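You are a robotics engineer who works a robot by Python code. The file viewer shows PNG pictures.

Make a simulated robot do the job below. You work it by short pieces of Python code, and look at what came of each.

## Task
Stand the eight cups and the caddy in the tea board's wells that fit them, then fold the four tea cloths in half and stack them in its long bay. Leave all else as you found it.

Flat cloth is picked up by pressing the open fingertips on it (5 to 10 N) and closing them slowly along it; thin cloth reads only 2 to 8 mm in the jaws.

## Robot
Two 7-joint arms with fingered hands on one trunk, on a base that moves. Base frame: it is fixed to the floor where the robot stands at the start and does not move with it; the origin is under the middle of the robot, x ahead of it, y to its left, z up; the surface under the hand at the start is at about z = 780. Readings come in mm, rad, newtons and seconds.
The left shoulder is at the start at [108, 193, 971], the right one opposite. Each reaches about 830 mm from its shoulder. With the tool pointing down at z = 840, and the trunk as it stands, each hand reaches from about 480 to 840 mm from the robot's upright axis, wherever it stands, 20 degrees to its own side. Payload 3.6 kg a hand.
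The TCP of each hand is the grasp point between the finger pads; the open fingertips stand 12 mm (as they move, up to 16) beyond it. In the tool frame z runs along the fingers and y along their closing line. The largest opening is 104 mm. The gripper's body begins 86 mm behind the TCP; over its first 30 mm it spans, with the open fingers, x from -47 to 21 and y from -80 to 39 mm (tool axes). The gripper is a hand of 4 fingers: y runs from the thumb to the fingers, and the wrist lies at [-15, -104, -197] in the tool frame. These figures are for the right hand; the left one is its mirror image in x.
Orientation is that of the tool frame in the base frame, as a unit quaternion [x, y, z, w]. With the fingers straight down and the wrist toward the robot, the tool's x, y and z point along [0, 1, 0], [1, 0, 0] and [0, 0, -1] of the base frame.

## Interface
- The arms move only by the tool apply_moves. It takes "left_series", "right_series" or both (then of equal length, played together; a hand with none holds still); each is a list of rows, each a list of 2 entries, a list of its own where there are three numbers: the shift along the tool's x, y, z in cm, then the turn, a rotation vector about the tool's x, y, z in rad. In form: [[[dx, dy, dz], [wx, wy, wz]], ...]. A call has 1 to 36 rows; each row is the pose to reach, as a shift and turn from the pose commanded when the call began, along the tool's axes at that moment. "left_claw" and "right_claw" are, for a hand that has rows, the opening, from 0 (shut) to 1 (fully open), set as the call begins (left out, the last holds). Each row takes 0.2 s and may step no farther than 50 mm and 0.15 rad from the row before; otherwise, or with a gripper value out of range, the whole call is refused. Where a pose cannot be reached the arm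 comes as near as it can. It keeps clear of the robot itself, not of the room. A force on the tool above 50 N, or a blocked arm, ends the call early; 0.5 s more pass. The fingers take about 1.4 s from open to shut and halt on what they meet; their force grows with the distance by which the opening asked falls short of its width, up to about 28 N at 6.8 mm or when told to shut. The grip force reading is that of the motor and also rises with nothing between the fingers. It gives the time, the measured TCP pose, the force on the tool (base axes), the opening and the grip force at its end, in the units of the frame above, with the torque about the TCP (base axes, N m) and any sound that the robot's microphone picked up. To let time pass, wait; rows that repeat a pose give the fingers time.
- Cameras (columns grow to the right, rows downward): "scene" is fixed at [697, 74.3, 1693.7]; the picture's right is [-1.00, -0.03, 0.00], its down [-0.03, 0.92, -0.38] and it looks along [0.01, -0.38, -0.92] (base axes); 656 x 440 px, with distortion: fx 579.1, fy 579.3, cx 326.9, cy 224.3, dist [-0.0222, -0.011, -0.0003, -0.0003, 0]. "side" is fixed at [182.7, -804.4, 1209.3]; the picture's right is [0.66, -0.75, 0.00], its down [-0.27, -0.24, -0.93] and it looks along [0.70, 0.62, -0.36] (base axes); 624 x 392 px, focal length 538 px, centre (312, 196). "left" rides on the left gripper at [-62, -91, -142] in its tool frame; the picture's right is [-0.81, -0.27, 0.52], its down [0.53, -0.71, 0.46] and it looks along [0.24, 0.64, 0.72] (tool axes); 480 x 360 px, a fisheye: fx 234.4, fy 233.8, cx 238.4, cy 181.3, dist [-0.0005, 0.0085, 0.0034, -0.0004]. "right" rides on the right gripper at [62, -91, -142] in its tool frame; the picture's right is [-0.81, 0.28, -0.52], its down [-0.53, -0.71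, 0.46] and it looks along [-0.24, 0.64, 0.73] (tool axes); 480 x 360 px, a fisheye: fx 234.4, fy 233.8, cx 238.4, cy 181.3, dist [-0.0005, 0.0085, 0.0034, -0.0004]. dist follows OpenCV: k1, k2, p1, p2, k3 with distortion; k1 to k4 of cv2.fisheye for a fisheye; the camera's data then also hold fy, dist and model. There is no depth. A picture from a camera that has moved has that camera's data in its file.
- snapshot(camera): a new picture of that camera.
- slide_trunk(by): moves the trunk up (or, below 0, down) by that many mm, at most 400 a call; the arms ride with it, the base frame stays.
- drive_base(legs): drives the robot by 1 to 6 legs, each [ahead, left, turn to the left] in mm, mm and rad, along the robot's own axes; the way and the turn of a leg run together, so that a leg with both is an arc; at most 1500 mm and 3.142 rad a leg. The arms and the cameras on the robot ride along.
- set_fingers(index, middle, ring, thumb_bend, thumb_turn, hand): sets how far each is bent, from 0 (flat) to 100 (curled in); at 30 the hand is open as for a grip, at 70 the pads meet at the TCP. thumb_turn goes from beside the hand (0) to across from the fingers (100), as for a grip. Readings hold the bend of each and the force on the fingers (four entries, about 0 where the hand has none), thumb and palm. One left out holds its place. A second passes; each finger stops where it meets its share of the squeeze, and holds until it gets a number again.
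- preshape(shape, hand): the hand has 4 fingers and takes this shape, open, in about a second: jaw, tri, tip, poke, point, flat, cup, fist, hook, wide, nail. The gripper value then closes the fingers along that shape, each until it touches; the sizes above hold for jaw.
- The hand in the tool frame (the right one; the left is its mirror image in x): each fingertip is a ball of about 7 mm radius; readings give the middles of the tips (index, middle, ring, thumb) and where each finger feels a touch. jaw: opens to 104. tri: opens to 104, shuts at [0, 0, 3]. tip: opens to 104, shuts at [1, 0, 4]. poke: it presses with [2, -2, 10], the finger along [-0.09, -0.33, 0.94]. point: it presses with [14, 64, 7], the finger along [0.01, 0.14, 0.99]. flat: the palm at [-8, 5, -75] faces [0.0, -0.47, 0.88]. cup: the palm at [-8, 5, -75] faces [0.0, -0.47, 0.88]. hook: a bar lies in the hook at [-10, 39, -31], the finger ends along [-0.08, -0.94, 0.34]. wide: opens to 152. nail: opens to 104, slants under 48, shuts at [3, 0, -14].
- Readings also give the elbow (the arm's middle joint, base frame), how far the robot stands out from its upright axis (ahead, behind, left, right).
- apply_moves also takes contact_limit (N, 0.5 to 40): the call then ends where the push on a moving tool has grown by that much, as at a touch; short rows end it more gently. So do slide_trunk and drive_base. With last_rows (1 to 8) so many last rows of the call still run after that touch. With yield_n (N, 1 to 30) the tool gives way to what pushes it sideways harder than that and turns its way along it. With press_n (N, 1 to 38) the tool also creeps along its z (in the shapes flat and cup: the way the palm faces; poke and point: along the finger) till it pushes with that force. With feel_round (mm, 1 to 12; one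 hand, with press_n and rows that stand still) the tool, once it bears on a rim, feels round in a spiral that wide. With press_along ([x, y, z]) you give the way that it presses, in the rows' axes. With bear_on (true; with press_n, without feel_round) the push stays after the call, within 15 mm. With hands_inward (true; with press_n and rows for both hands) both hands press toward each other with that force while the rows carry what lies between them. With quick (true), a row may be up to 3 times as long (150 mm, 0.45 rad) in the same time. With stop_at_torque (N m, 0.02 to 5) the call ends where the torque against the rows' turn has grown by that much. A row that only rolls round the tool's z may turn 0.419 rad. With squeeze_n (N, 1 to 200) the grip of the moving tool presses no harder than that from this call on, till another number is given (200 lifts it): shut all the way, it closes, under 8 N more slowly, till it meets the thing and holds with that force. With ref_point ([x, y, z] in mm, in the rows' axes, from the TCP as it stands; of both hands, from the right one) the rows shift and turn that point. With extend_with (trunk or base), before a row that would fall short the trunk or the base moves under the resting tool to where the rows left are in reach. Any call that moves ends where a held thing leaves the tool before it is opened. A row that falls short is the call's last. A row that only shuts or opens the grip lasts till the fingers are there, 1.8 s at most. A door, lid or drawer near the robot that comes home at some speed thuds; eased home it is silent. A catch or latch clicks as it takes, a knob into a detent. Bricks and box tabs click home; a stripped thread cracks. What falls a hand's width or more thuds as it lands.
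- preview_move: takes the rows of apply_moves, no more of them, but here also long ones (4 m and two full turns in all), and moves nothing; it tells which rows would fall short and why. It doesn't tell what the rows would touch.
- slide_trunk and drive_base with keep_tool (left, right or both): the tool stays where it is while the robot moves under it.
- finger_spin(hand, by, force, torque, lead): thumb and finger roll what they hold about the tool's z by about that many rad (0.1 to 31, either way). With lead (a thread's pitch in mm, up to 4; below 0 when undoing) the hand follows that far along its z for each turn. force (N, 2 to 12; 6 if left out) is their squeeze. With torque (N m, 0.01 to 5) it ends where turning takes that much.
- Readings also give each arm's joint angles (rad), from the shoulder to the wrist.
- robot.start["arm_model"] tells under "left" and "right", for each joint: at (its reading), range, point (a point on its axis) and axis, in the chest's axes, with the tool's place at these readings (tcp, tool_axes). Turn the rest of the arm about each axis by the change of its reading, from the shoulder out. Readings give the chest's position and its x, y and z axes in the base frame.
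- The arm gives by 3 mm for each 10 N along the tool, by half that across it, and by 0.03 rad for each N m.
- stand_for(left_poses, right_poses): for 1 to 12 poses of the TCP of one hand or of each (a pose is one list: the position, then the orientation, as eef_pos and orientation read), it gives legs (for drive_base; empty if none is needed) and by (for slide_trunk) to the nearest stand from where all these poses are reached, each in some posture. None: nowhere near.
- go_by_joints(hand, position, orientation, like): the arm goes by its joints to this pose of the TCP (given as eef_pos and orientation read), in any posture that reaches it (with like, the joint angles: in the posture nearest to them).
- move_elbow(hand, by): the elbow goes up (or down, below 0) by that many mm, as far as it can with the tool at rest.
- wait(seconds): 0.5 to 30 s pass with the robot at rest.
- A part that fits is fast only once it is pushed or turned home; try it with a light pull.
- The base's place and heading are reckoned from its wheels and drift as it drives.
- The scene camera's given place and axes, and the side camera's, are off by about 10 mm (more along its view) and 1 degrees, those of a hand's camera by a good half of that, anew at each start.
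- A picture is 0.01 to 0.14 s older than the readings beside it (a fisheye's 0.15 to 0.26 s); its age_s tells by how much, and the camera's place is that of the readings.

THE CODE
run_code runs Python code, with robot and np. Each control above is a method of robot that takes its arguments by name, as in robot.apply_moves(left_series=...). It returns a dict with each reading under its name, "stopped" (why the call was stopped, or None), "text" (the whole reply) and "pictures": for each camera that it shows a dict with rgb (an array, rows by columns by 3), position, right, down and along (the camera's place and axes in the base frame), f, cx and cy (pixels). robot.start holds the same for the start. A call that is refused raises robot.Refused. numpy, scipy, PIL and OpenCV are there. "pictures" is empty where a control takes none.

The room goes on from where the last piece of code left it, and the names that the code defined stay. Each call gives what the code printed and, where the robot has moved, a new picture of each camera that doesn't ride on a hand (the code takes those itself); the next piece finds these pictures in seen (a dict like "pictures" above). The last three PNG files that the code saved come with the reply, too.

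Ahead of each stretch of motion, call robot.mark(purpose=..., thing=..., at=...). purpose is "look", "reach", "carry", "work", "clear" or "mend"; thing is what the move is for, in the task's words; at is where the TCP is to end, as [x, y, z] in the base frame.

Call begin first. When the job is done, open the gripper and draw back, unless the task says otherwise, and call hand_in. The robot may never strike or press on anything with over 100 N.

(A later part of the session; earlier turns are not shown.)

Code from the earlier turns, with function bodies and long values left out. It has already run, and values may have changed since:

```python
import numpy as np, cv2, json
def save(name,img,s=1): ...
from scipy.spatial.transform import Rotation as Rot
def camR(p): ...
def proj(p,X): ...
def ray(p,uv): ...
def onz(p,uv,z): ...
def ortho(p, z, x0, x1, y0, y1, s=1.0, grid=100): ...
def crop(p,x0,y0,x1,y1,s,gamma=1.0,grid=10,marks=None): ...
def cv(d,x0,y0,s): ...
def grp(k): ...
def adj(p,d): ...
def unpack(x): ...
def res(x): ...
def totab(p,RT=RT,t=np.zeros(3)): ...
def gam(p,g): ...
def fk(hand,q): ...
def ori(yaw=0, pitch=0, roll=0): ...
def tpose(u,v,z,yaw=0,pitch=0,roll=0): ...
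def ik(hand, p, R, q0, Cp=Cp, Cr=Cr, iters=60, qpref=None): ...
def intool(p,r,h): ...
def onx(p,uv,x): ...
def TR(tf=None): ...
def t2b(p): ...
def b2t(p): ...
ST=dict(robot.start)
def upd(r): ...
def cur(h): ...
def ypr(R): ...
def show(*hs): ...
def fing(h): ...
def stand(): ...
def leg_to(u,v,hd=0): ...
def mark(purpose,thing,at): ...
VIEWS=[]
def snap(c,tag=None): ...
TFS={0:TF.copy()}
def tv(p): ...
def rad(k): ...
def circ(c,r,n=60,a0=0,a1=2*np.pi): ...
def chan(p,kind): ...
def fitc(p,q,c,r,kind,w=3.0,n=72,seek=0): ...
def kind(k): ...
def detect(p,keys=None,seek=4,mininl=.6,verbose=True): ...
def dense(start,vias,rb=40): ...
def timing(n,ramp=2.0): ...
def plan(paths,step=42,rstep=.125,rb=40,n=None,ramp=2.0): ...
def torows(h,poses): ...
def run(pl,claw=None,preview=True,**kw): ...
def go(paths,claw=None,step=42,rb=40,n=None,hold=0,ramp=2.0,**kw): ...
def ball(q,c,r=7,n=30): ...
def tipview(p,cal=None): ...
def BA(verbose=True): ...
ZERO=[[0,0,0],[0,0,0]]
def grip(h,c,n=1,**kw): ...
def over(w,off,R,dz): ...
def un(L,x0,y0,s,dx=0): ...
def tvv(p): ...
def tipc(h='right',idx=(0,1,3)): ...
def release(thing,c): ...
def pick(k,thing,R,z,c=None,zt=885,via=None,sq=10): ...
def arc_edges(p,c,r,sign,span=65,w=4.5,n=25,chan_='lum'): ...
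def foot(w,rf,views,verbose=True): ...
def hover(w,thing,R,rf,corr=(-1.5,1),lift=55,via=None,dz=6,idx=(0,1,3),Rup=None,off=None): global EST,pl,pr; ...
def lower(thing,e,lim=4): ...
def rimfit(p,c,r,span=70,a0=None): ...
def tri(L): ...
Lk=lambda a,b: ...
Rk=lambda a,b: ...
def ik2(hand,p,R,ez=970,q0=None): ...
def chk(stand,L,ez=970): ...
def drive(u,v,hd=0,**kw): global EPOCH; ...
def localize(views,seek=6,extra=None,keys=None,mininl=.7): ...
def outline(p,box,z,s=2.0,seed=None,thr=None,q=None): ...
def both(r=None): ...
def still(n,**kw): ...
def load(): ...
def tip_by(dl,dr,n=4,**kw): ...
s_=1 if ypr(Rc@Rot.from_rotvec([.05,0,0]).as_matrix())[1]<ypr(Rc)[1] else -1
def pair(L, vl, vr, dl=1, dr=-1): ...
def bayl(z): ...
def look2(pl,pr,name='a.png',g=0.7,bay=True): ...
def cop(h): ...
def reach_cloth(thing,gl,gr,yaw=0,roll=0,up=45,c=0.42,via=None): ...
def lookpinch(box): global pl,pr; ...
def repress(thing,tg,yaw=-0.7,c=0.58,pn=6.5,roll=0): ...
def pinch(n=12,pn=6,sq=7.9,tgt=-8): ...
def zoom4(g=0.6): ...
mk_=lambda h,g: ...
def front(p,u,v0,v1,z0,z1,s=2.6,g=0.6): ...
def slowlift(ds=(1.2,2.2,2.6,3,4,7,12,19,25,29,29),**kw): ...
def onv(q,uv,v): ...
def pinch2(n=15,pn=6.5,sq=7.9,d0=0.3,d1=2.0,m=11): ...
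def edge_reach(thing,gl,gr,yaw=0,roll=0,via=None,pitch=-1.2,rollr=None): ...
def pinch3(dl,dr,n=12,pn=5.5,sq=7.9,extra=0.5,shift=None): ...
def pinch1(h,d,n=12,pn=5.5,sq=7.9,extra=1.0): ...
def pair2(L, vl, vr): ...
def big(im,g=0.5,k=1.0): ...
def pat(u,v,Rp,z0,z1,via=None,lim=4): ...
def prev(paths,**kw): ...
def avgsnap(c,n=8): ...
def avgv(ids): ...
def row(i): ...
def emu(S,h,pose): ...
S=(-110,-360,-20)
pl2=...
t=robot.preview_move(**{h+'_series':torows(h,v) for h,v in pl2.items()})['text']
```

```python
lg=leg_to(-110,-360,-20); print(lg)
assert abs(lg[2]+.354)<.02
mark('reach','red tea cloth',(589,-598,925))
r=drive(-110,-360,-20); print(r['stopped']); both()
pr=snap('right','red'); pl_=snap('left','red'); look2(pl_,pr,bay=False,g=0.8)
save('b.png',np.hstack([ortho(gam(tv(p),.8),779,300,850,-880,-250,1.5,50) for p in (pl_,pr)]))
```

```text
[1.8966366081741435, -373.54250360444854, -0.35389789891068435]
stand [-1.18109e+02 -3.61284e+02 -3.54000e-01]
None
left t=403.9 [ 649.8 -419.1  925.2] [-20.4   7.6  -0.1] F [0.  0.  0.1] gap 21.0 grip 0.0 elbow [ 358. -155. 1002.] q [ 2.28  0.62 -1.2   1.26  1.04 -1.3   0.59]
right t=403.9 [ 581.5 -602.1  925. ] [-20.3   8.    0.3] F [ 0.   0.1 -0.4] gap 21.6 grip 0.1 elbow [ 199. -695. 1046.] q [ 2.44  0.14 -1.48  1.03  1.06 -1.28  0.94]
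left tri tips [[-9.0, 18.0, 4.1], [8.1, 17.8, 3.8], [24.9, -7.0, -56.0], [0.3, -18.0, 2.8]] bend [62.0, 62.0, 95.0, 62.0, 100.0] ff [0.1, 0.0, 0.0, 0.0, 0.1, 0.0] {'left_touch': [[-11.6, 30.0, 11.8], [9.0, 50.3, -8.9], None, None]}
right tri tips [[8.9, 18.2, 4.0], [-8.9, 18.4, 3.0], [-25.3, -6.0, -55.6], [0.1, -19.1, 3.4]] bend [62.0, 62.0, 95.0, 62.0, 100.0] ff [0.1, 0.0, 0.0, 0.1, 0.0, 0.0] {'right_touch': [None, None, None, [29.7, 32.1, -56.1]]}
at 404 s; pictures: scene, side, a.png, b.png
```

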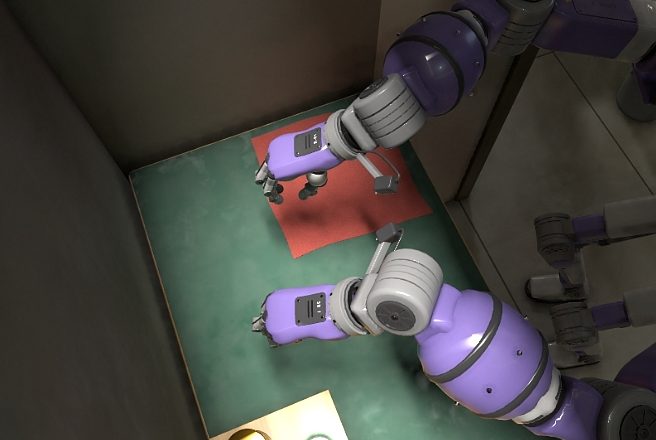

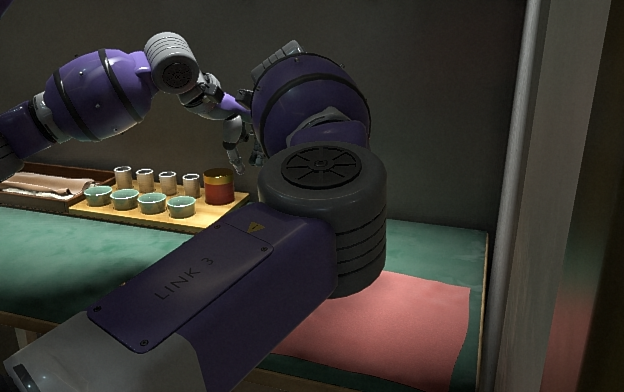

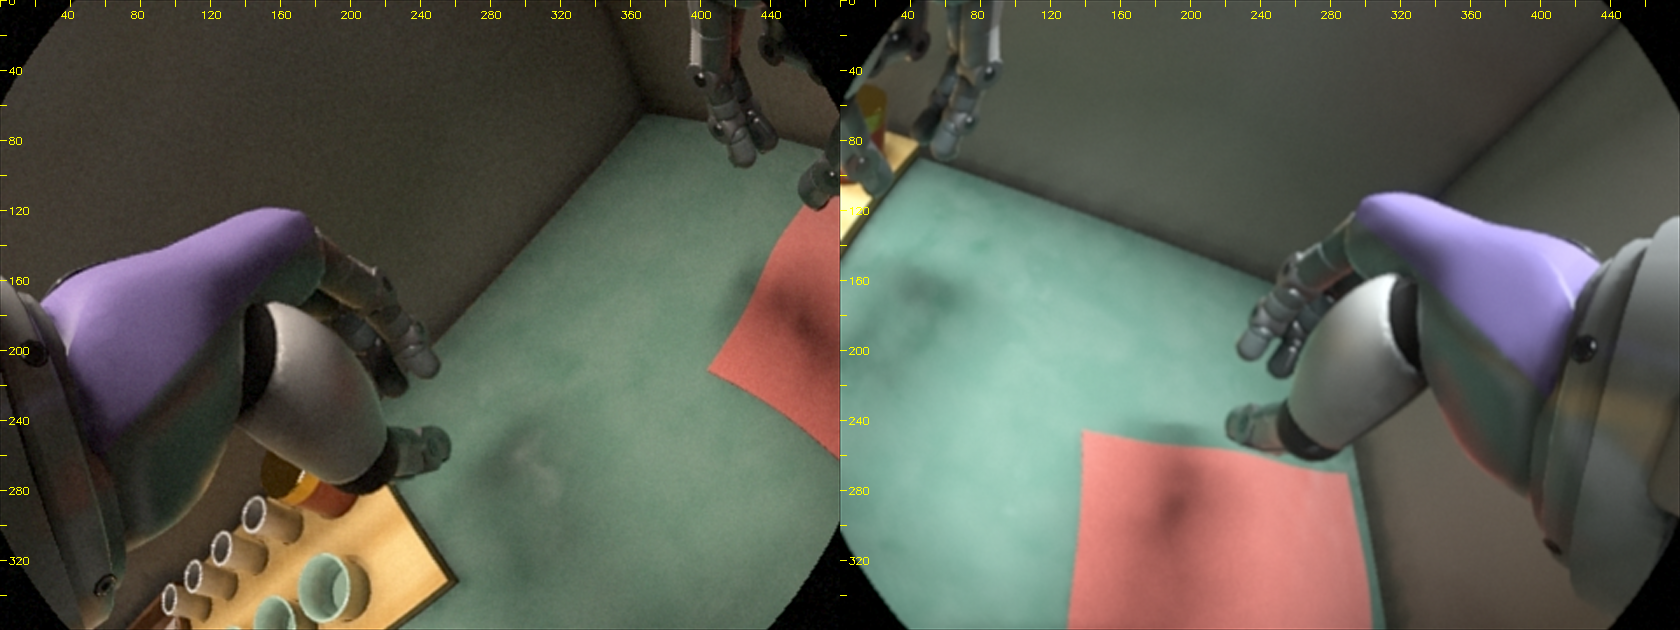

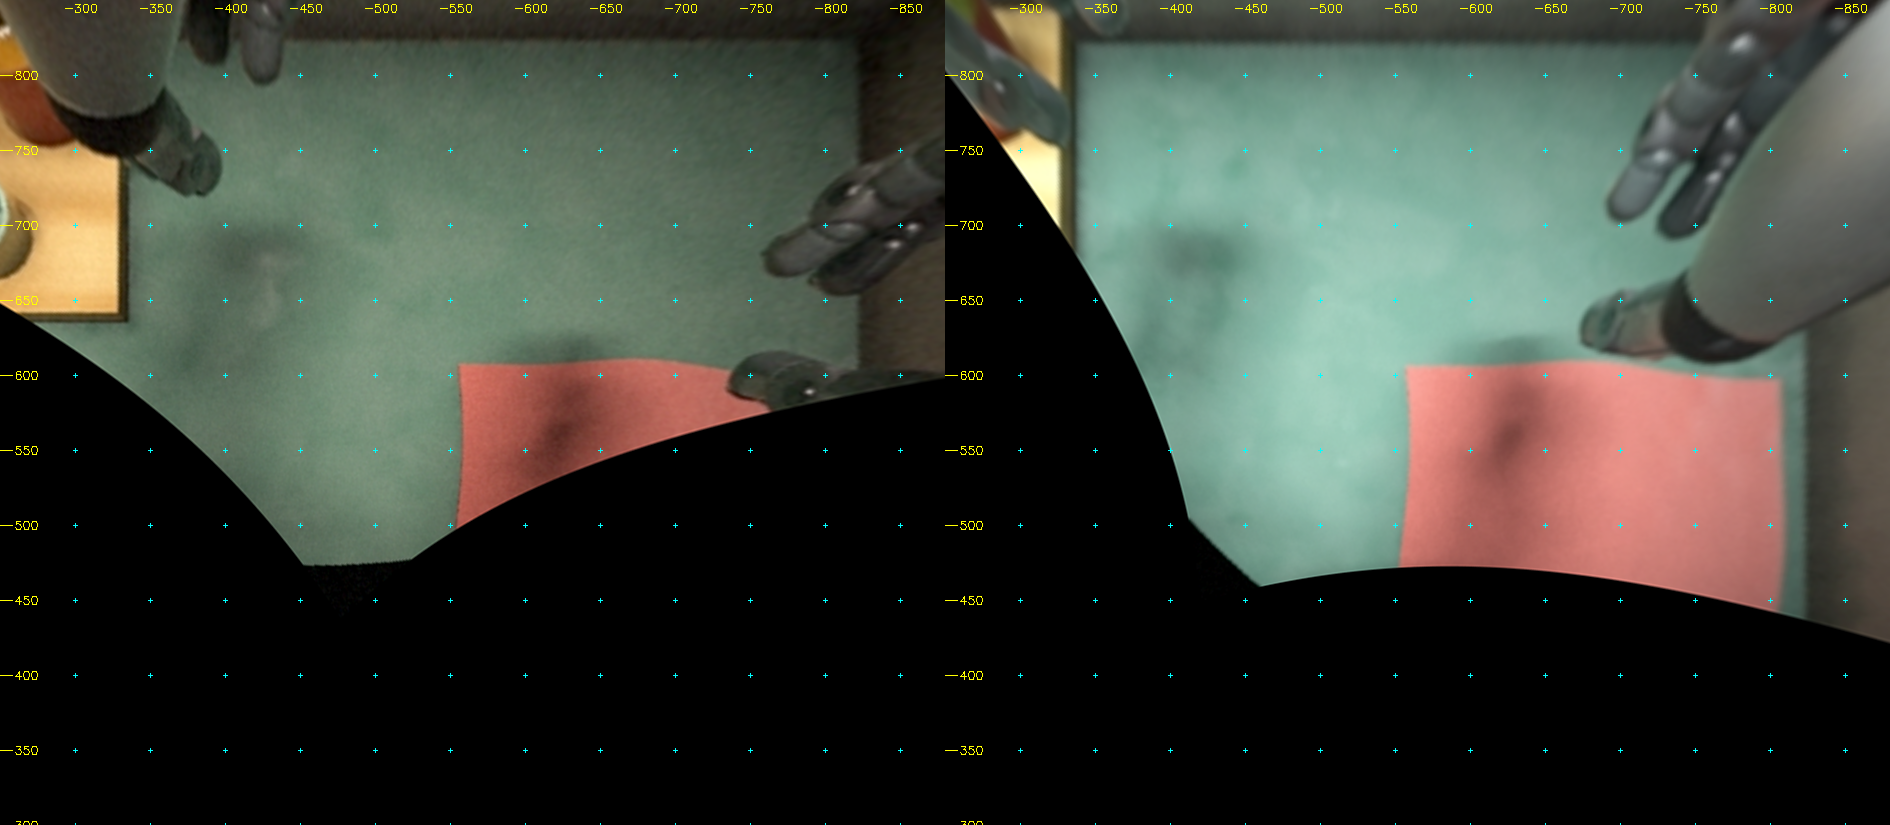

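```python
Rr=ori(-12,-1,4); Rl=ori(-5,-1,0)
mark('reach','red tea cloth',(576,-768,835))
go({'left':[(np.array([600,-545,890.]),ori(-9,2,0),60),(np.array([585,-578,835.]),Rl)],'right':[(np.array([578,-735,890.]),ori(-14,2,3),60),(np.array([576,-766,835.]),Rr)]},claw={'left':.42,'right':.42},step=32,ramp=3,squeeze_n=14)
both()
pr=snap('right','red'); pl_=snap('left','red'); pd=snap('side'); ps=snap('scene')
save('b.png',np.hstack([ortho(gam(tv(p),.8),779,480,700,-860,-520,2.6,20) for p in (pl_,pr)]))
W=[proj(tvv(pd),np.array([[u,-838,z] for z in np.arange(790,1120,12.)])) for u in (190,330,480,590)]
save('a.png',crop(pd,300,0,624,392,3,0.6,20,W))
```

```text
left t=406.2 [ 584.2 -579.3  834.8] [-4.8 -1.1  0.2] F [ 0.2 -0.2  0.2] gap 42.6 grip 0.1 elbow [ 351. -304.  982.] q [ 2.23  0.15 -1.32  0.99  0.86 -1.46  1.07]
right t=406.2 [ 575.6 -766.5  835.1] [-12.   -0.8   3.9] F [-0.2 -0.   0.1] gap 41.8 grip 0.1 elbow [ 190. -728.  997.] q [ 2.28  0.25 -1.38  0.65  1.21 -1.12  0.26]
left tri tips [[-9.7, 27.6, 4.2], [8.5, 28.8, 4.6], [24.9, -7.0, -56.0], [0.3, -29.9, 2.6]] bend [53.0, 53.0, 95.0, 55.0, 100.0] ff [0.1, 0.0, 0.0, 0.0, 0.0, 0.1] {'left_touch': [[-11.6, 30.0, 11.8], [9.0, 50.3, -8.9], None, None]}
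right tri tips [[8.6, 28.4, 3.8], [-8.7, 28.4, 4.8], [-25.3, -6.0, -55.6], [-0.8, -28.9, 3.4]] bend [53.0, 53.0, 95.0, 55.0, 100.0] ff [0.0, 0.0, 0.0, 0.1, 0.0, 0.1] {'right_touch': [None, None, None, [29.7, 32.1, -56.1]]}
at 406 s; pictures: scene, side, b.png, a.png
```

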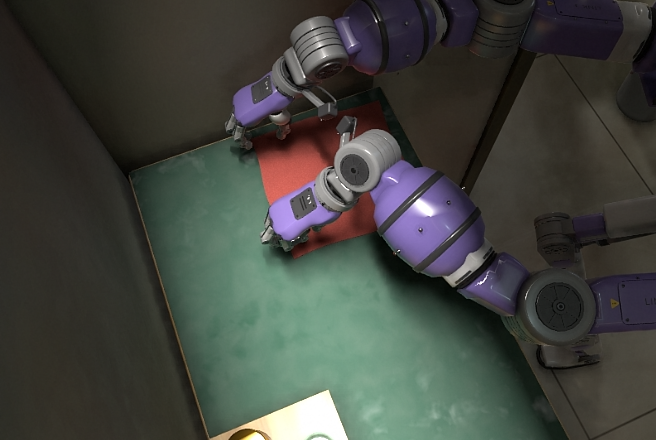

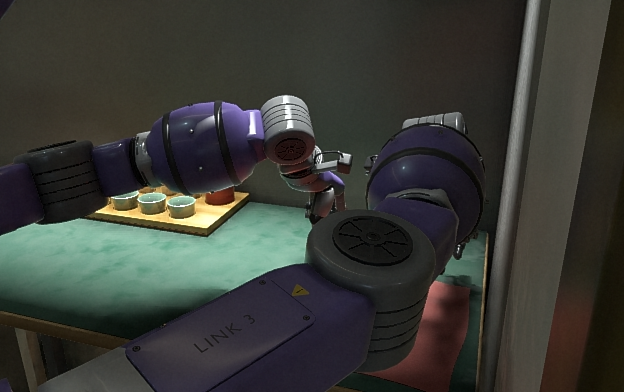

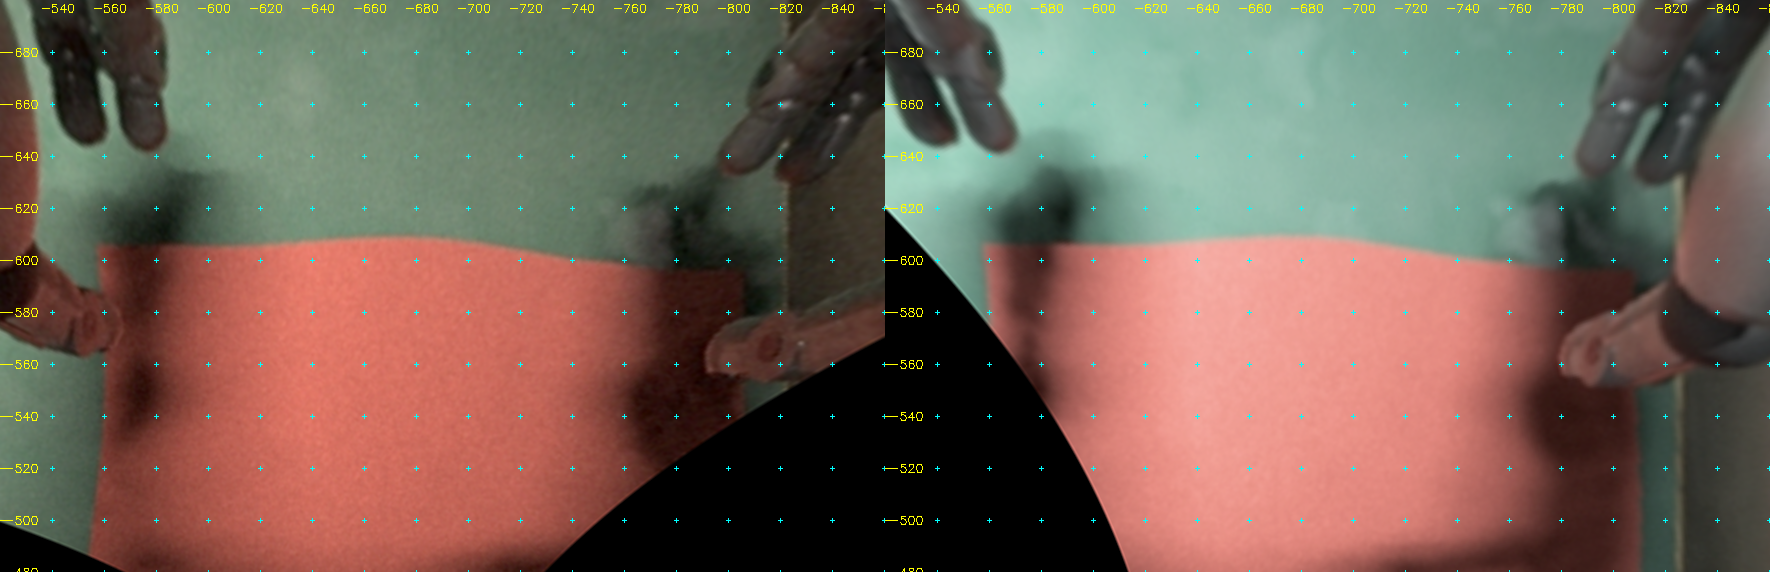

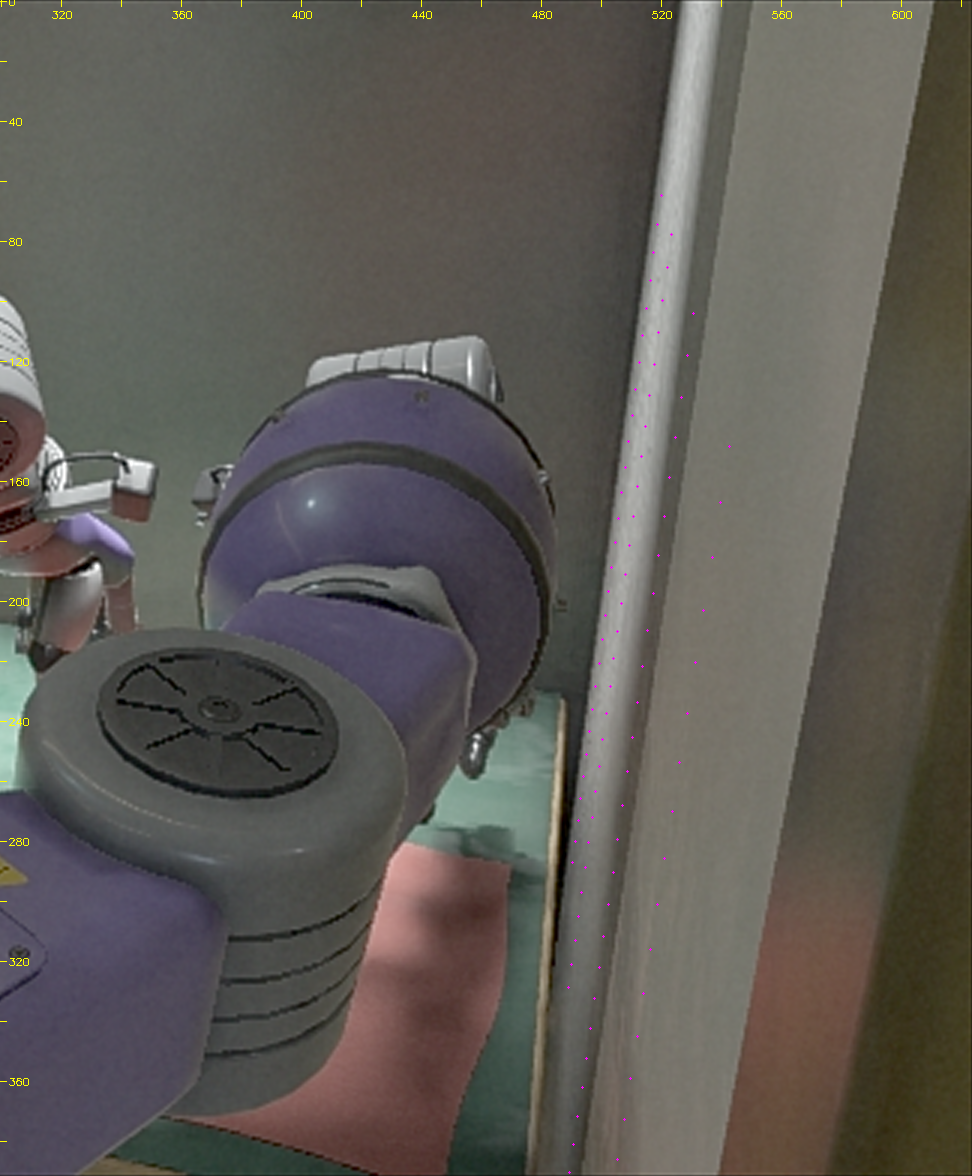

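```python
Rr=ori(-11,-0.8,2.5); Rl=ori(-4,-0.8,0)
mark('reach','red tea cloth',(576.5,-777,793))
go({'left':[(np.array([584.5,-581,812.]),Rl,10),(np.array([584.5,-581,795.]),Rl)],'right':[(np.array([576.5,-777,812.]),Rr,10),(np.array([576.5,-777,795.]),Rr)]},step=14,ramp=2)
mark('work','red tea cloth',(576.5,-777,792))
still(4,press_n=6); both(); load()
pr=snap('right','red'); pl_=snap('left','red'); look2(pl_,pr,bay=False,g=0.8)
```

```text
left t=408.7 [ 584.8 -580.3  792.2] [-3.9 -0.5 -0.2] F [0.  0.1 5.5] gap 43.2 grip 0.1 elbow [ 349. -305.  958.] q [ 2.15  0.15 -1.34  1.    0.8  -1.42  1.12]
right t=408.7 [ 576.9 -776.9  792.6] [-11.2  -0.4   2.6] F [-0.1  0.2  5.5] gap 42.2 grip 0.0 elbow [ 189. -731.  978.] q [ 2.22  0.26 -1.42  0.61  1.27 -1.01  0.22]
left tri tips [[-9.7, 27.6, 4.2], [8.5, 28.8, 4.6], [24.9, -7.0, -56.0], [0.3, -29.9, 2.6]] bend [54.0, 54.0, 95.0, 54.0, 100.0] ff [3.2, 1.3, 0.1, 0.0, 0.1, 0.1] {'left_touch': [[-12.3, 29.1, 11.5], [12.6, 27.3, 11.8], None, None]}
right tri tips [[8.7, 28.5, 3.6], [-8.7, 28.4, 4.8], [-25.3, -6.0, -55.6], [-0.8, -28.9, 3.4]] bend [54.0, 53.0, 95.0, 55.0, 100.0] ff [4.9, 0.0, 0.1, 0.0, 0.1, 0.0] {'right_touch': [[12.9, 30.0, 12.0], None, None, None]}
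left F [0.  0.1 5.5] T [-0.012 -0.104  0.02 ] centre of push u,v (mm) [19. -2.] [0.09, -0.09, 2.64]
right F [-0.1  0.2  5.5] T [ 0.044 -0.15   0.   ] centre of push u,v (mm) [27.  8.] [0.12, 0.02, 3.43]
at 409 s; pictures: scene, side, a.png
```

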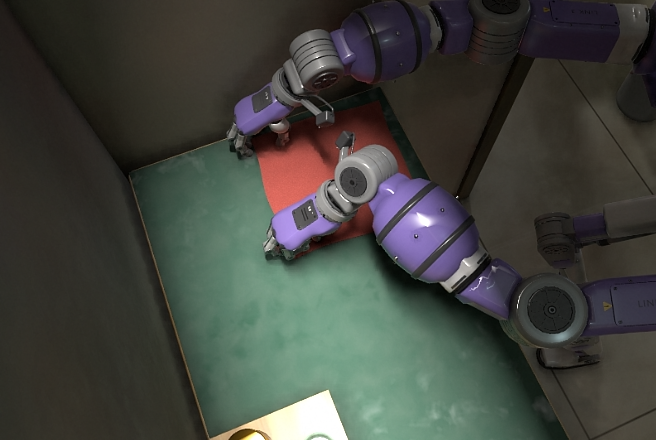

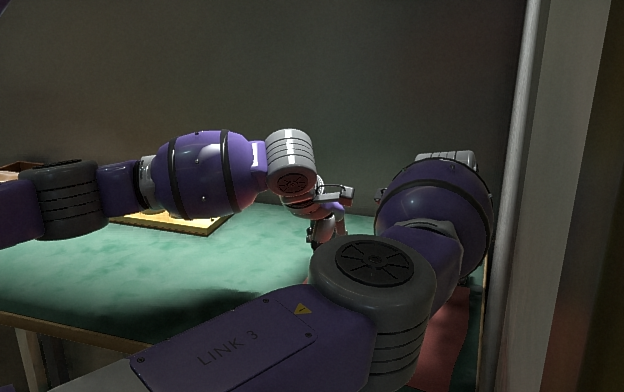

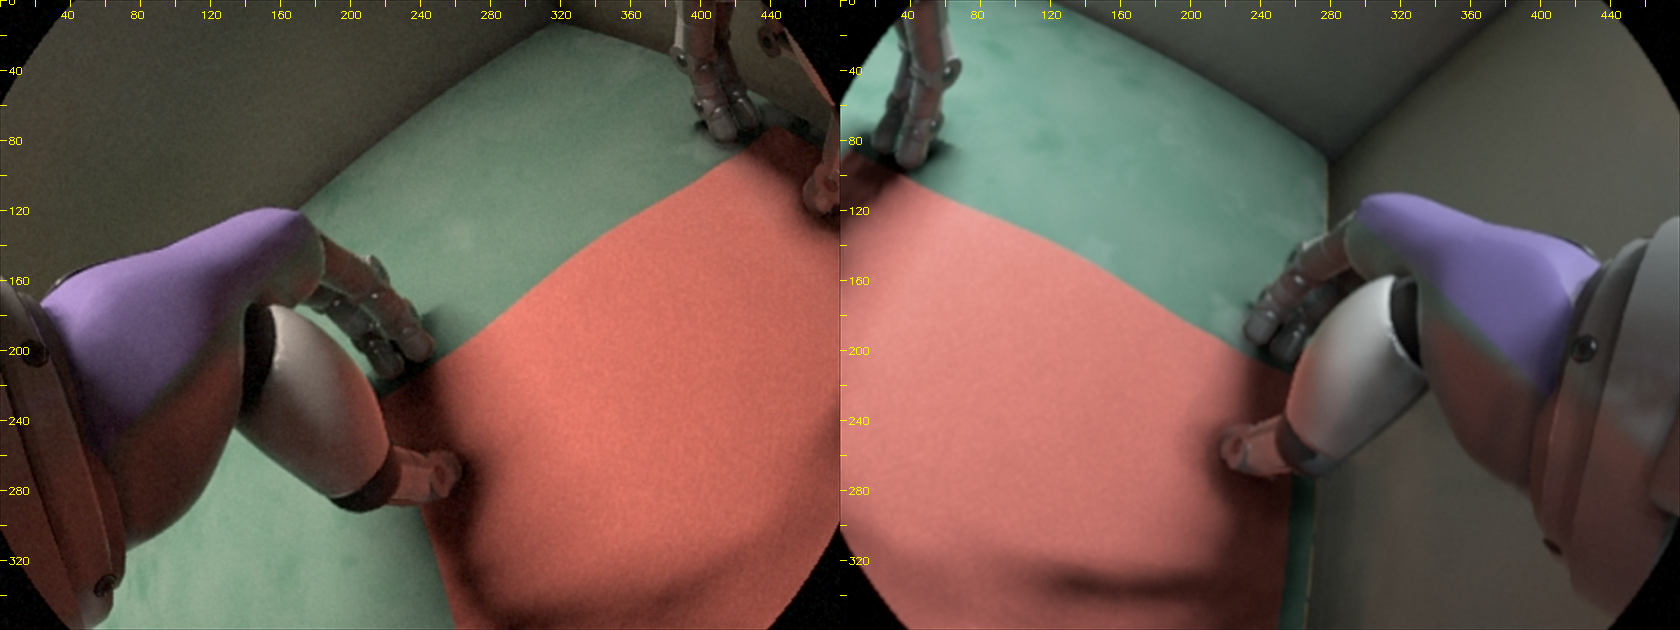

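```python
for i in (119,121,168,170,172,174,177,179):
    s=VIEWS[i]['st']; Rt,_=TR(TFS[VIEWS[i]['epoch']]); o=[]
    for h in('left','right'):
        F=Rt.T@np.array(s[h+'_force']); T=Rt.T@np.array(s[h+'_ft_torque']); Rm=Rt.T@Rot.from_quat(s[h+'_orientation']).as_matrix()
        o.append('%s pitch %.1f F %s cop %.0f ff %s gap %.0f tips %s'%(h[0],np.degrees(np.arcsin(Rm[0,2])),F.round(1),-1000*T[1]/max(F[2],.5),s[h+'_finger forces'][:2],s[h+'_finger_gap'],np.round(np.array(s[h+'_fingertips'])[[0,1,3],1],0)))
    print(i,round(s['time_s']),' | '.join(o))
tip_by(-s_*0.55,-s_*1.0,n=4,press_n=5.5); both(); load()
```

```text
119 229 l pitch 0.1 F [0.2 0.2 7. ] cop -28 ff [0.0, 1.4] gap 43 tips [ 29.  30. -30.] | r pitch 0.4 F [-0.2 -0.4  6.4] cop -27 ff [0.0, 0.1] gap 43 tips [ 30.  29. -29.]
121 233 l pitch -1.3 F [-1.5 -0.9  6.6] cop -10 ff [0.5, 0.1] gap 0 tips [ 5.  6. -9.] | r pitch -1.6 F [ 0.5 -0.8  6.3] cop -8 ff [0.0, 2.4] gap 0 tips [ -2.  -1. -17.]
168 307 l pitch -1.4 F [-1.   0.7  2.9] cop 18 ff [1.8, 1.9] gap 41 tips [ 29.  27. -30.] | r pitch -0.1 F [ 0.4 -0.1  4.7] cop 23 ff [3.7, 0.9] gap 44 tips [ 28.  29. -30.]
170 311 l pitch -0.8 F [ 0.1 -0.7  5.2] cop -10 ff [0.0, 0.1] gap 0 tips [  2.   3. -13.] | r pitch -0.3 F [-1.9 -0.1  5.5] cop -27 ff [0.1, 0.1] gap 0 tips [ -3.  -3. -15.]
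172 313 l pitch -1.0 F [ 0.2 -0.2  0.3] cop -173 ff [0.0, 0.1] gap 0 tips [ -0.   3. -11.] | r pitch -0.3 F [ 0.3 -0.1  0.3] cop -100 ff [0.0, 0.1] gap 0 tips [ -1.  -3. -10.]
174 313 l pitch -1.0 F [ 0.2 -0.2  0.3] cop -173 ff [0.0, 0.1] gap 0 tips [ -0.   3. -11.] | r pitch -0.3 F [ 0.3 -0.1  0.3] cop -100 ff [0.0, 0.1] gap 0 tips [ -1.  -3. -10.]
177 317 l pitch -0.9 F [0.1 0.2 0.1] cop -34 ff [0.0, 0.0] gap 0 tips [ -0.   3. -10.] | r pitch -0.3 F [-0.3 -0.3  5.5] cop -29 ff [0.3, 0.4] gap 44 tips [ 29.  28. -31.]
179 320 l pitch -0.9 F [0.  0.1 0.4] cop -61 ff [0.1, 0.0] gap 0 tips [ -0.   3. -10.] | r pitch -1.9 F [1.7 0.2 4.4] cop -3 ff [0.1, 0.1] gap 0 tips [ 6.  6. -5.]
left t=410.0 [ 585.1 -580.1  792.5] [-4.  -0.3 -0.1] F [-0.4 -0.7  5.9] gap 42.9 grip 0.1 elbow [ 349. -305.  958.] q [ 2.15  0.15 -1.34  1.    0.8  -1.42  1.12]
right t=410.0 [ 576.6 -776.7  792.7] [-11.2   0.5   2.5] F [-0.2 -0.1  6.6] gap 42.7 grip 0.0 elbow [ 185. -738.  976.] q [ 2.22  0.29 -1.42  0.66  1.25 -1.    0.25]
left tri tips [[-9.0, 29.1, 3.7], [8.5, 28.8, 4.6], [24.9, -7.0, -56.0], [0.3, -29.9, 2.6]] bend [53.0, 53.0, 95.0, 55.0, 100.0] ff [0.1, 0.9, 0.1, 0.0, 0.1, 0.0] {'left_touch': [None, [12.9, 26.8, 11.4], None, None]}
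right tri tips [[9.1, 29.0, 3.6], [-8.7, 28.4, 4.8], [-25.3, -6.0, -55.6], [-0.8, -28.9, 3.4]] bend [53.0, 53.0, 95.0, 53.0, 100.0] ff [3.5, 0.1, 0.0, 0.1, 0.1, 0.0] {'right_touch': [[12.6, 29.4, 12.0], None, None, None]}
left F [-0.4 -0.7  5.9] T [0.077 0.076 0.01 ] centre of push u,v (mm) [-13.  13.] [-0.25, -0.26, 6.62]
right F [-0.2 -0.1  6.6] T [ 0.05  -0.011  0.   ] centre of push u,v (mm) [2. 8.] [-0.08, -0.1, 5.77]
at 410 s; pictures: scene, side
```

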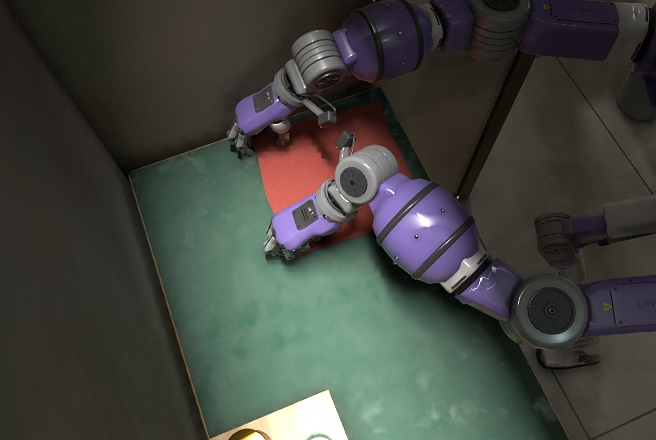

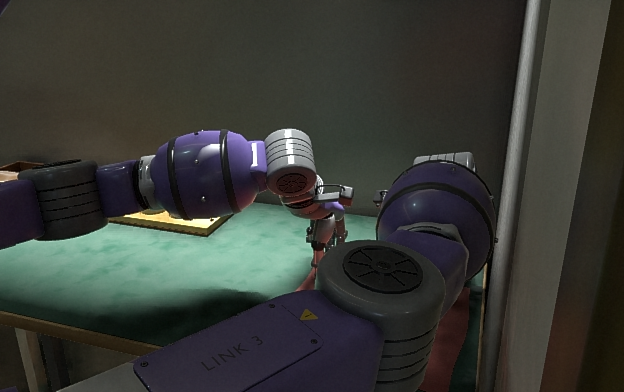

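```python
mark('work','red tea cloth',(576.5,-777,792))
pinch3(0.2,0.1,n=12,pn=5.5,sq=7.9,extra=1.2)
pr=snap('right','pinch'); pl_=snap('left','pinch'); look2(pl_,pr,bay=False,g=0.8)
```

```text
left t=412.9 [ 584.8 -579.7  791.5] [-3.9 -1.2 -0.3] F [0.4 0.2 3.3] gap 2.4 grip 8.1 elbow [ 349. -306.  959.] q [ 2.15  0.14 -1.33  0.98  0.81 -1.42  1.11]
right t=412.9 [ 576.5 -776.6  792.6] [-11.2  -1.2   2.3] F [-0.4  0.6  4.9] gap 0.0 grip 7.8 elbow [ 190. -727.  978.] q [ 2.22  0.25 -1.41  0.58  1.28 -1.02  0.19]
left tri tips [[-8.2, -0.5, 3.5], [10.7, -3.9, 1.8], [24.9, -6.7, -60.5], [-0.6, -14.9, 1.4]] bend [71.0, 73.0, 99.0, 62.0, 100.0] ff [0.1, 0.0, 0.0, 0.1, 0.0, 0.1] {'left_touch': [None, [12.9, 26.8, 11.4], None, None]}
right tri tips [[9.3, 0.8, 4.1], [-9.2, -0.4, 4.2], [-24.6, -7.4, -61.4], [0.3, -3.8, 3.4]] bend [70.0, 71.0, 100.0, 70.0, 100.0] ff [0.0, 0.0, 0.0, 0.0, 0.0, 0.0] {'right_touch': [[12.6, 29.4, 12.0], None, None, None]}
left F [0.4 0.2 3.3] T [ 0.046 -0.02   0.05 ] centre of push u,v (mm) [ 6. 14.] [1.44, 0.27, 3.75]
right F [-0.4  0.6  4.9] T [ 0.104 -0.012  0.05 ] centre of push u,v (mm) [ 3. 21.] [0.28, 0.69, 4.64]
at 413 s; pictures: scene, side, a.png
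```

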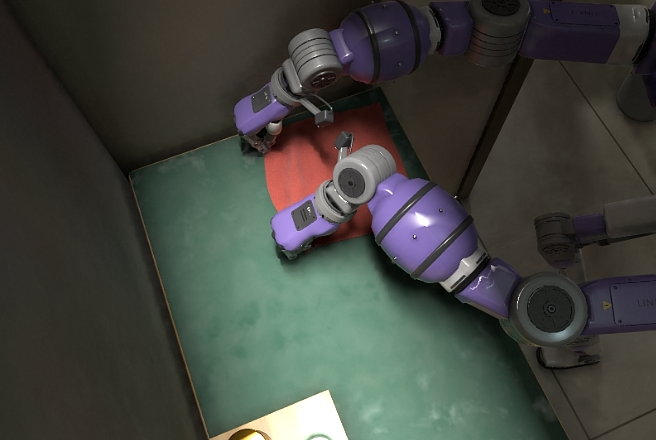

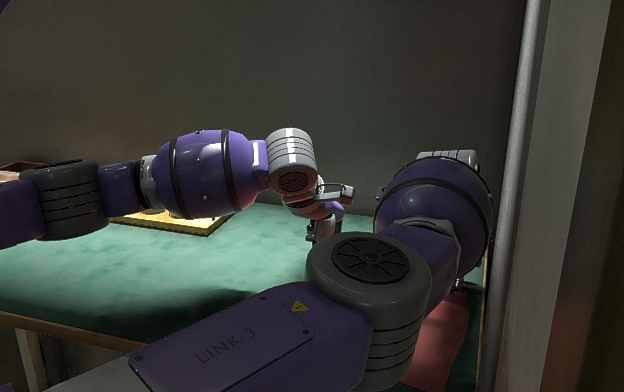

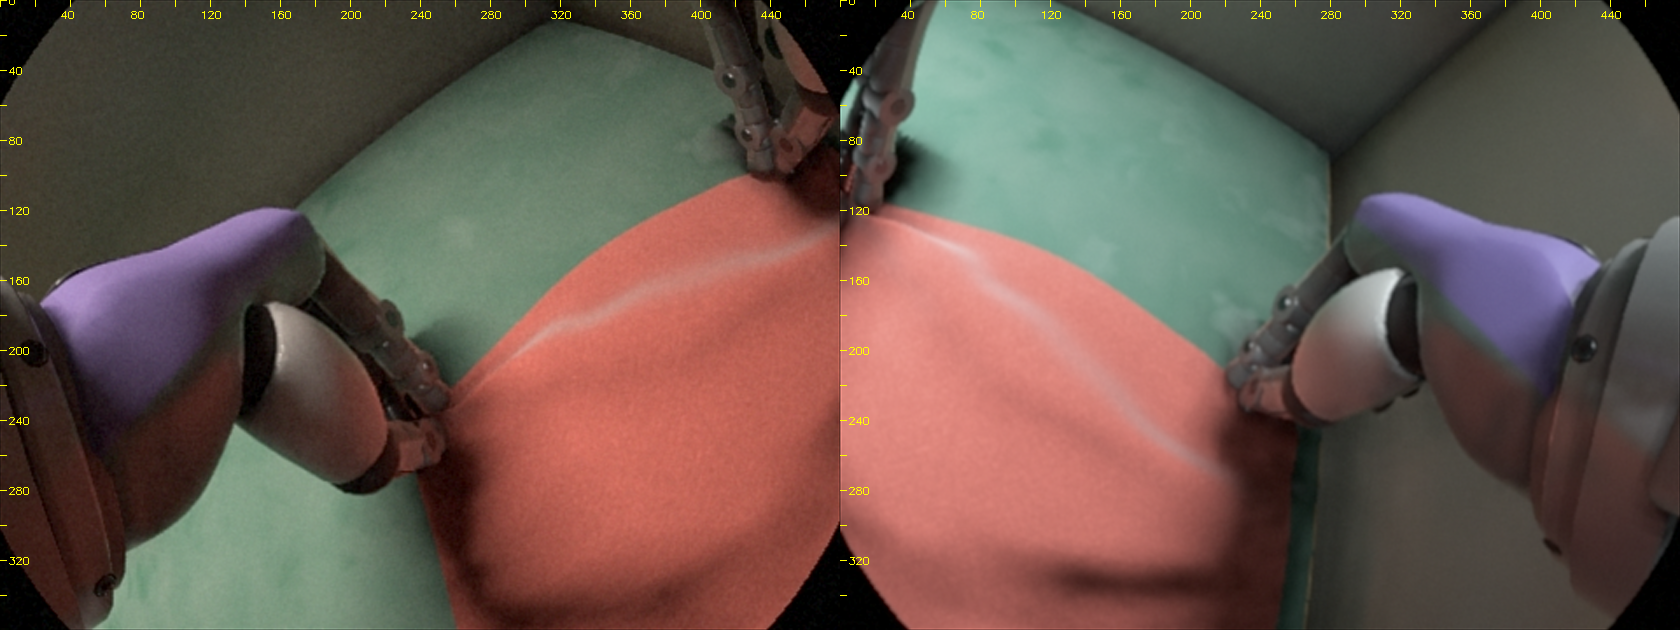

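```python
mark('work','red tea cloth',(576.5,-777,806))
slowlift((1.2,2.2,2.6,3,4,7,11,14,14))
pr=snap('right','pinch'); pl_=snap('left','pinch'); look2(pl_,pr,bay=False,g=0.7)
save('b.png',np.hstack([ortho(gam(tv(p),.7),781,480,660,-840,-530,3,20) for p in (pl_,pr)]))
save('c.png',np.hstack([crop(pl_,380,50,480,170,6,0.55,20,None),crop(pr,180,170,300,290,6,0.55,20,None),crop(pl_,200,180,320,300,6,0.55,20,None)]))
```

```text
left t=415.2 [ 585.2 -579.8  803.4] [-4.  -1.3 -0.3] F [-0.5 -0.3  0.2] gap 0.0 grip 7.7 elbow [ 349. -308.  965.] q [ 2.17  0.14 -1.32  0.98  0.82 -1.44  1.09]
right t=415.2 [ 576.4 -777.1  804.1] [-11.2  -1.3   2.4] F [ 0.1 -0.   0. ] gap 0.0 grip 7.7 elbow [ 191. -726.  984.] q [ 2.24  0.24 -1.4   0.57  1.28 -1.05  0.18]
left tri tips [[-9.3, -1.9, 3.0], [10.7, -3.9, 1.8], [24.0, -5.3, -66.2], [-0.6, -14.9, 1.4]] bend [71.0, 73.0, 100.0, 63.0, 100.0] ff [0.0, 0.0, 0.0, 0.0, 0.1, 0.0] {'left_touch': [None, [12.9, 26.8, 11.4], None, None]}
right tri tips [[9.4, 3.8, 4.8], [-8.2, 3.1, 3.5], [-24.6, -6.9, -58.5], [0.1, -3.1, 3.9]] bend [69.0, 71.0, 97.0, 70.0, 100.0] ff [0.0, 0.0, 0.0, 0.0, 0.1, 0.0] {'right_touch': [[12.6, 29.4, 12.0], None, None, None]}
at 416 s; pictures: scene, side, a.png, b.png
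```

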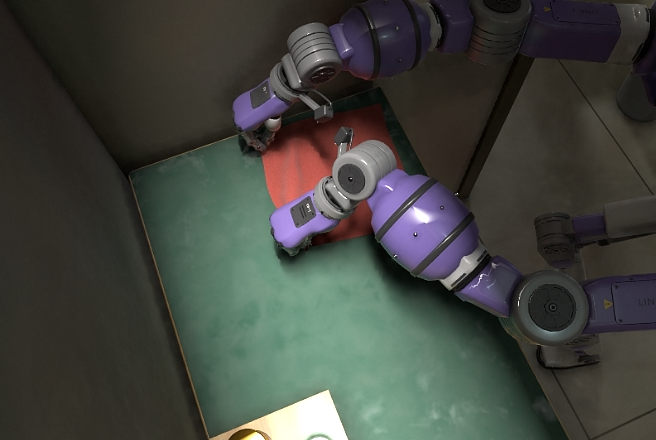

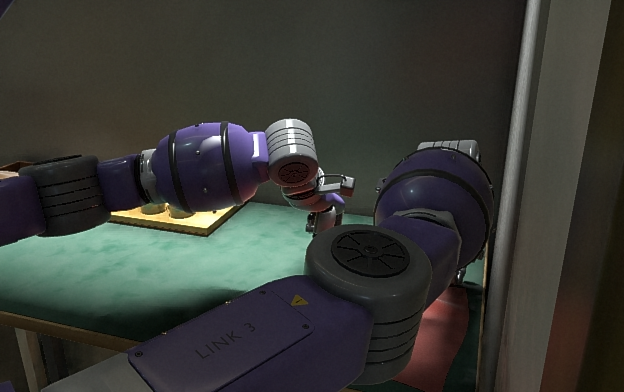

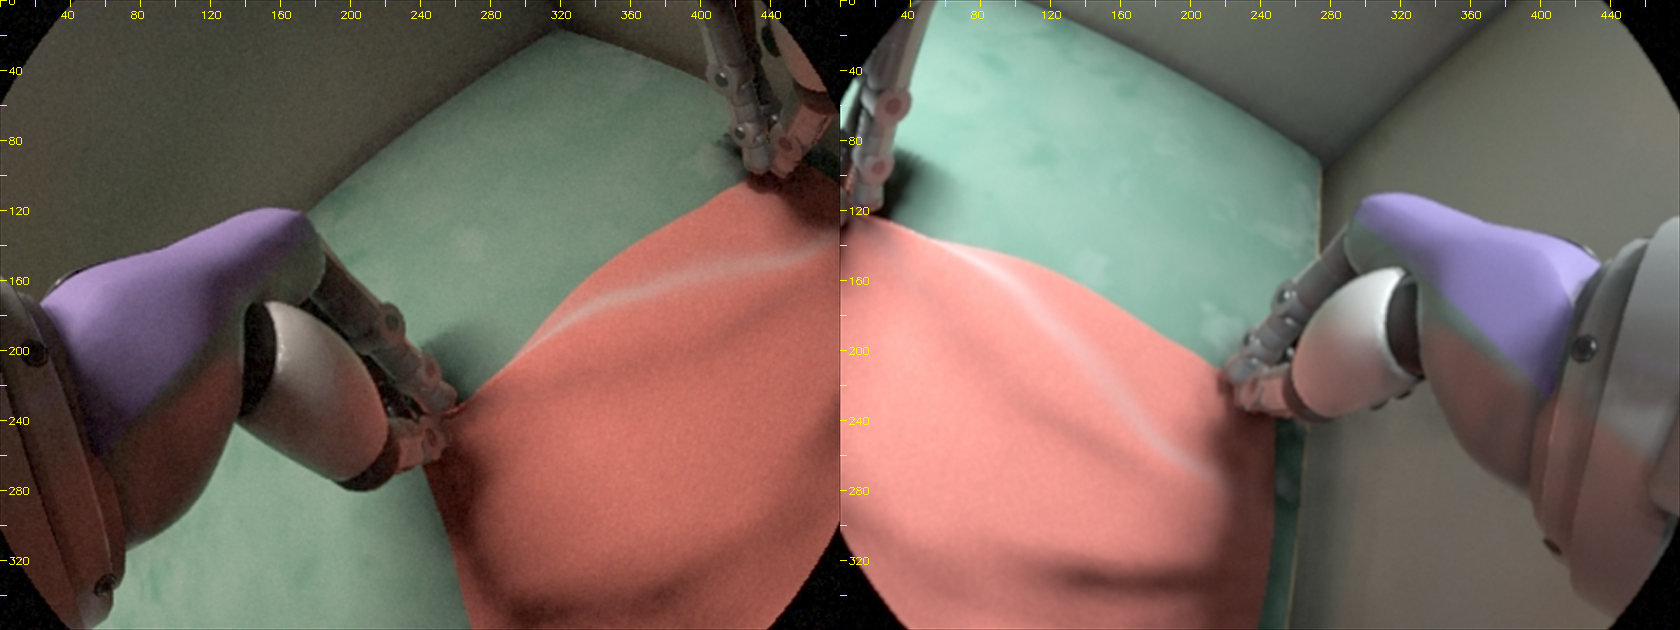

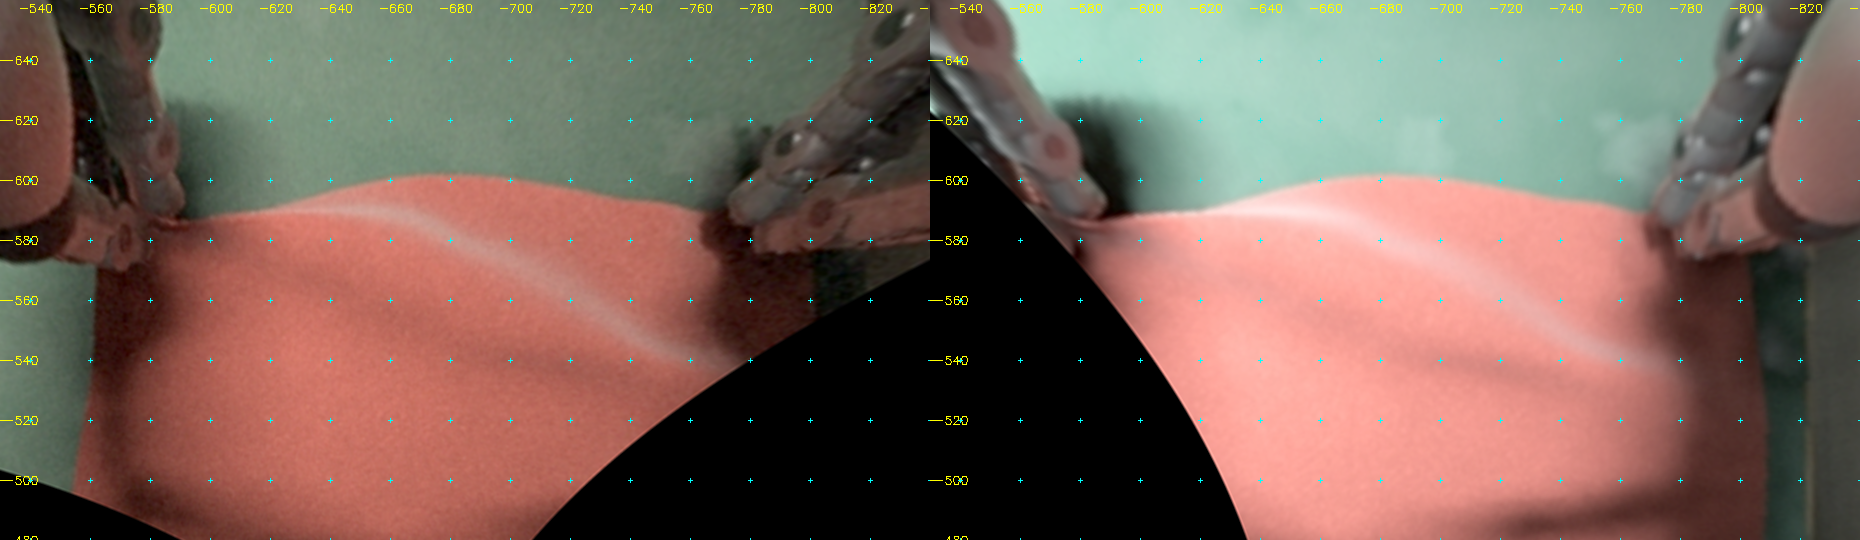

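```python
Rr=ori(-11,0.7,1.5)
mark('mend','red tea cloth',(566,-773,793))
run({'right':[(np.array([573,-776,805.]),ori(-11,0,2)),(np.array([568,-774,805.]),Rr),(np.array([566,-773,803.]),Rr),(np.array([566,-773,798.]),Rr),(np.array([566,-773,795.]),Rr)]},claw={'right':.42},squeeze_n=14)
upd(robot.apply_moves(right_series=[ZERO]*4,press_n=6)); both(); load()
pr=snap('right','pinch'); pl_=snap('left','pinch'); look2(pl_,pr,bay=False,g=0.7)
save('b.png',np.hstack([ortho(gam(tv(p),.7),781,480,660,-840,-530,3,20) for p in (pl_,pr)]))
```

```text
left t=417.9 [ 584.7 -580.   803.4] [-4.  -1.3 -0.3] F [-0.3 -0.4 -0.1] gap 0.0 grip 8.1 elbow [ 349. -308.  965.] q [ 2.17  0.14 -1.32  0.98  0.82 -1.44  1.09]
right t=417.9 [ 565.4 -772.9  792.8] [-10.8   0.6   1.6] F [-0.1 -0.3  6.2] gap 43.5 grip 0.0 elbow [ 170. -758.  972.] q [ 2.2   0.36 -1.41  0.81  1.22 -1.02  0.32]
left tri tips [[-9.3, -1.9, 3.0], [10.7, -3.9, 1.8], [24.0, -5.3, -66.2], [-0.6, -14.9, 1.4]] bend [71.0, 73.0, 100.0, 63.0, 100.0] ff [0.0, 0.0, 0.1, 0.1, 0.0, 0.1] {'left_touch': [None, [12.9, 26.8, 11.4], None, None]}
right tri tips [[8.5, 29.0, 3.4], [-8.8, 29.4, 3.9], [-24.7, -7.1, -54.8], [-0.8, -29.5, 3.6]] bend [53.0, 53.0, 95.0, 53.0, 100.0] ff [0.1, 0.0, 0.1, 0.0, 0.2, 0.1] {'right_touch': [[12.6, 29.4, 12.0], None, None, None]}
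left F [-0.3 -0.4 -0.1] T [ 0.043 -0.051  0.03 ] centre of push u,v (mm) [103.  86.] [0.01, -0.34, -0.01]
right F [-0.1 -0.3  6.2] T [0.051 0.218 0.01 ] centre of push u,v (mm) [-35.   8.] [-0.03, -0.16, 4.08]
at 418 s; pictures: scene, side, a.png, b.png
```

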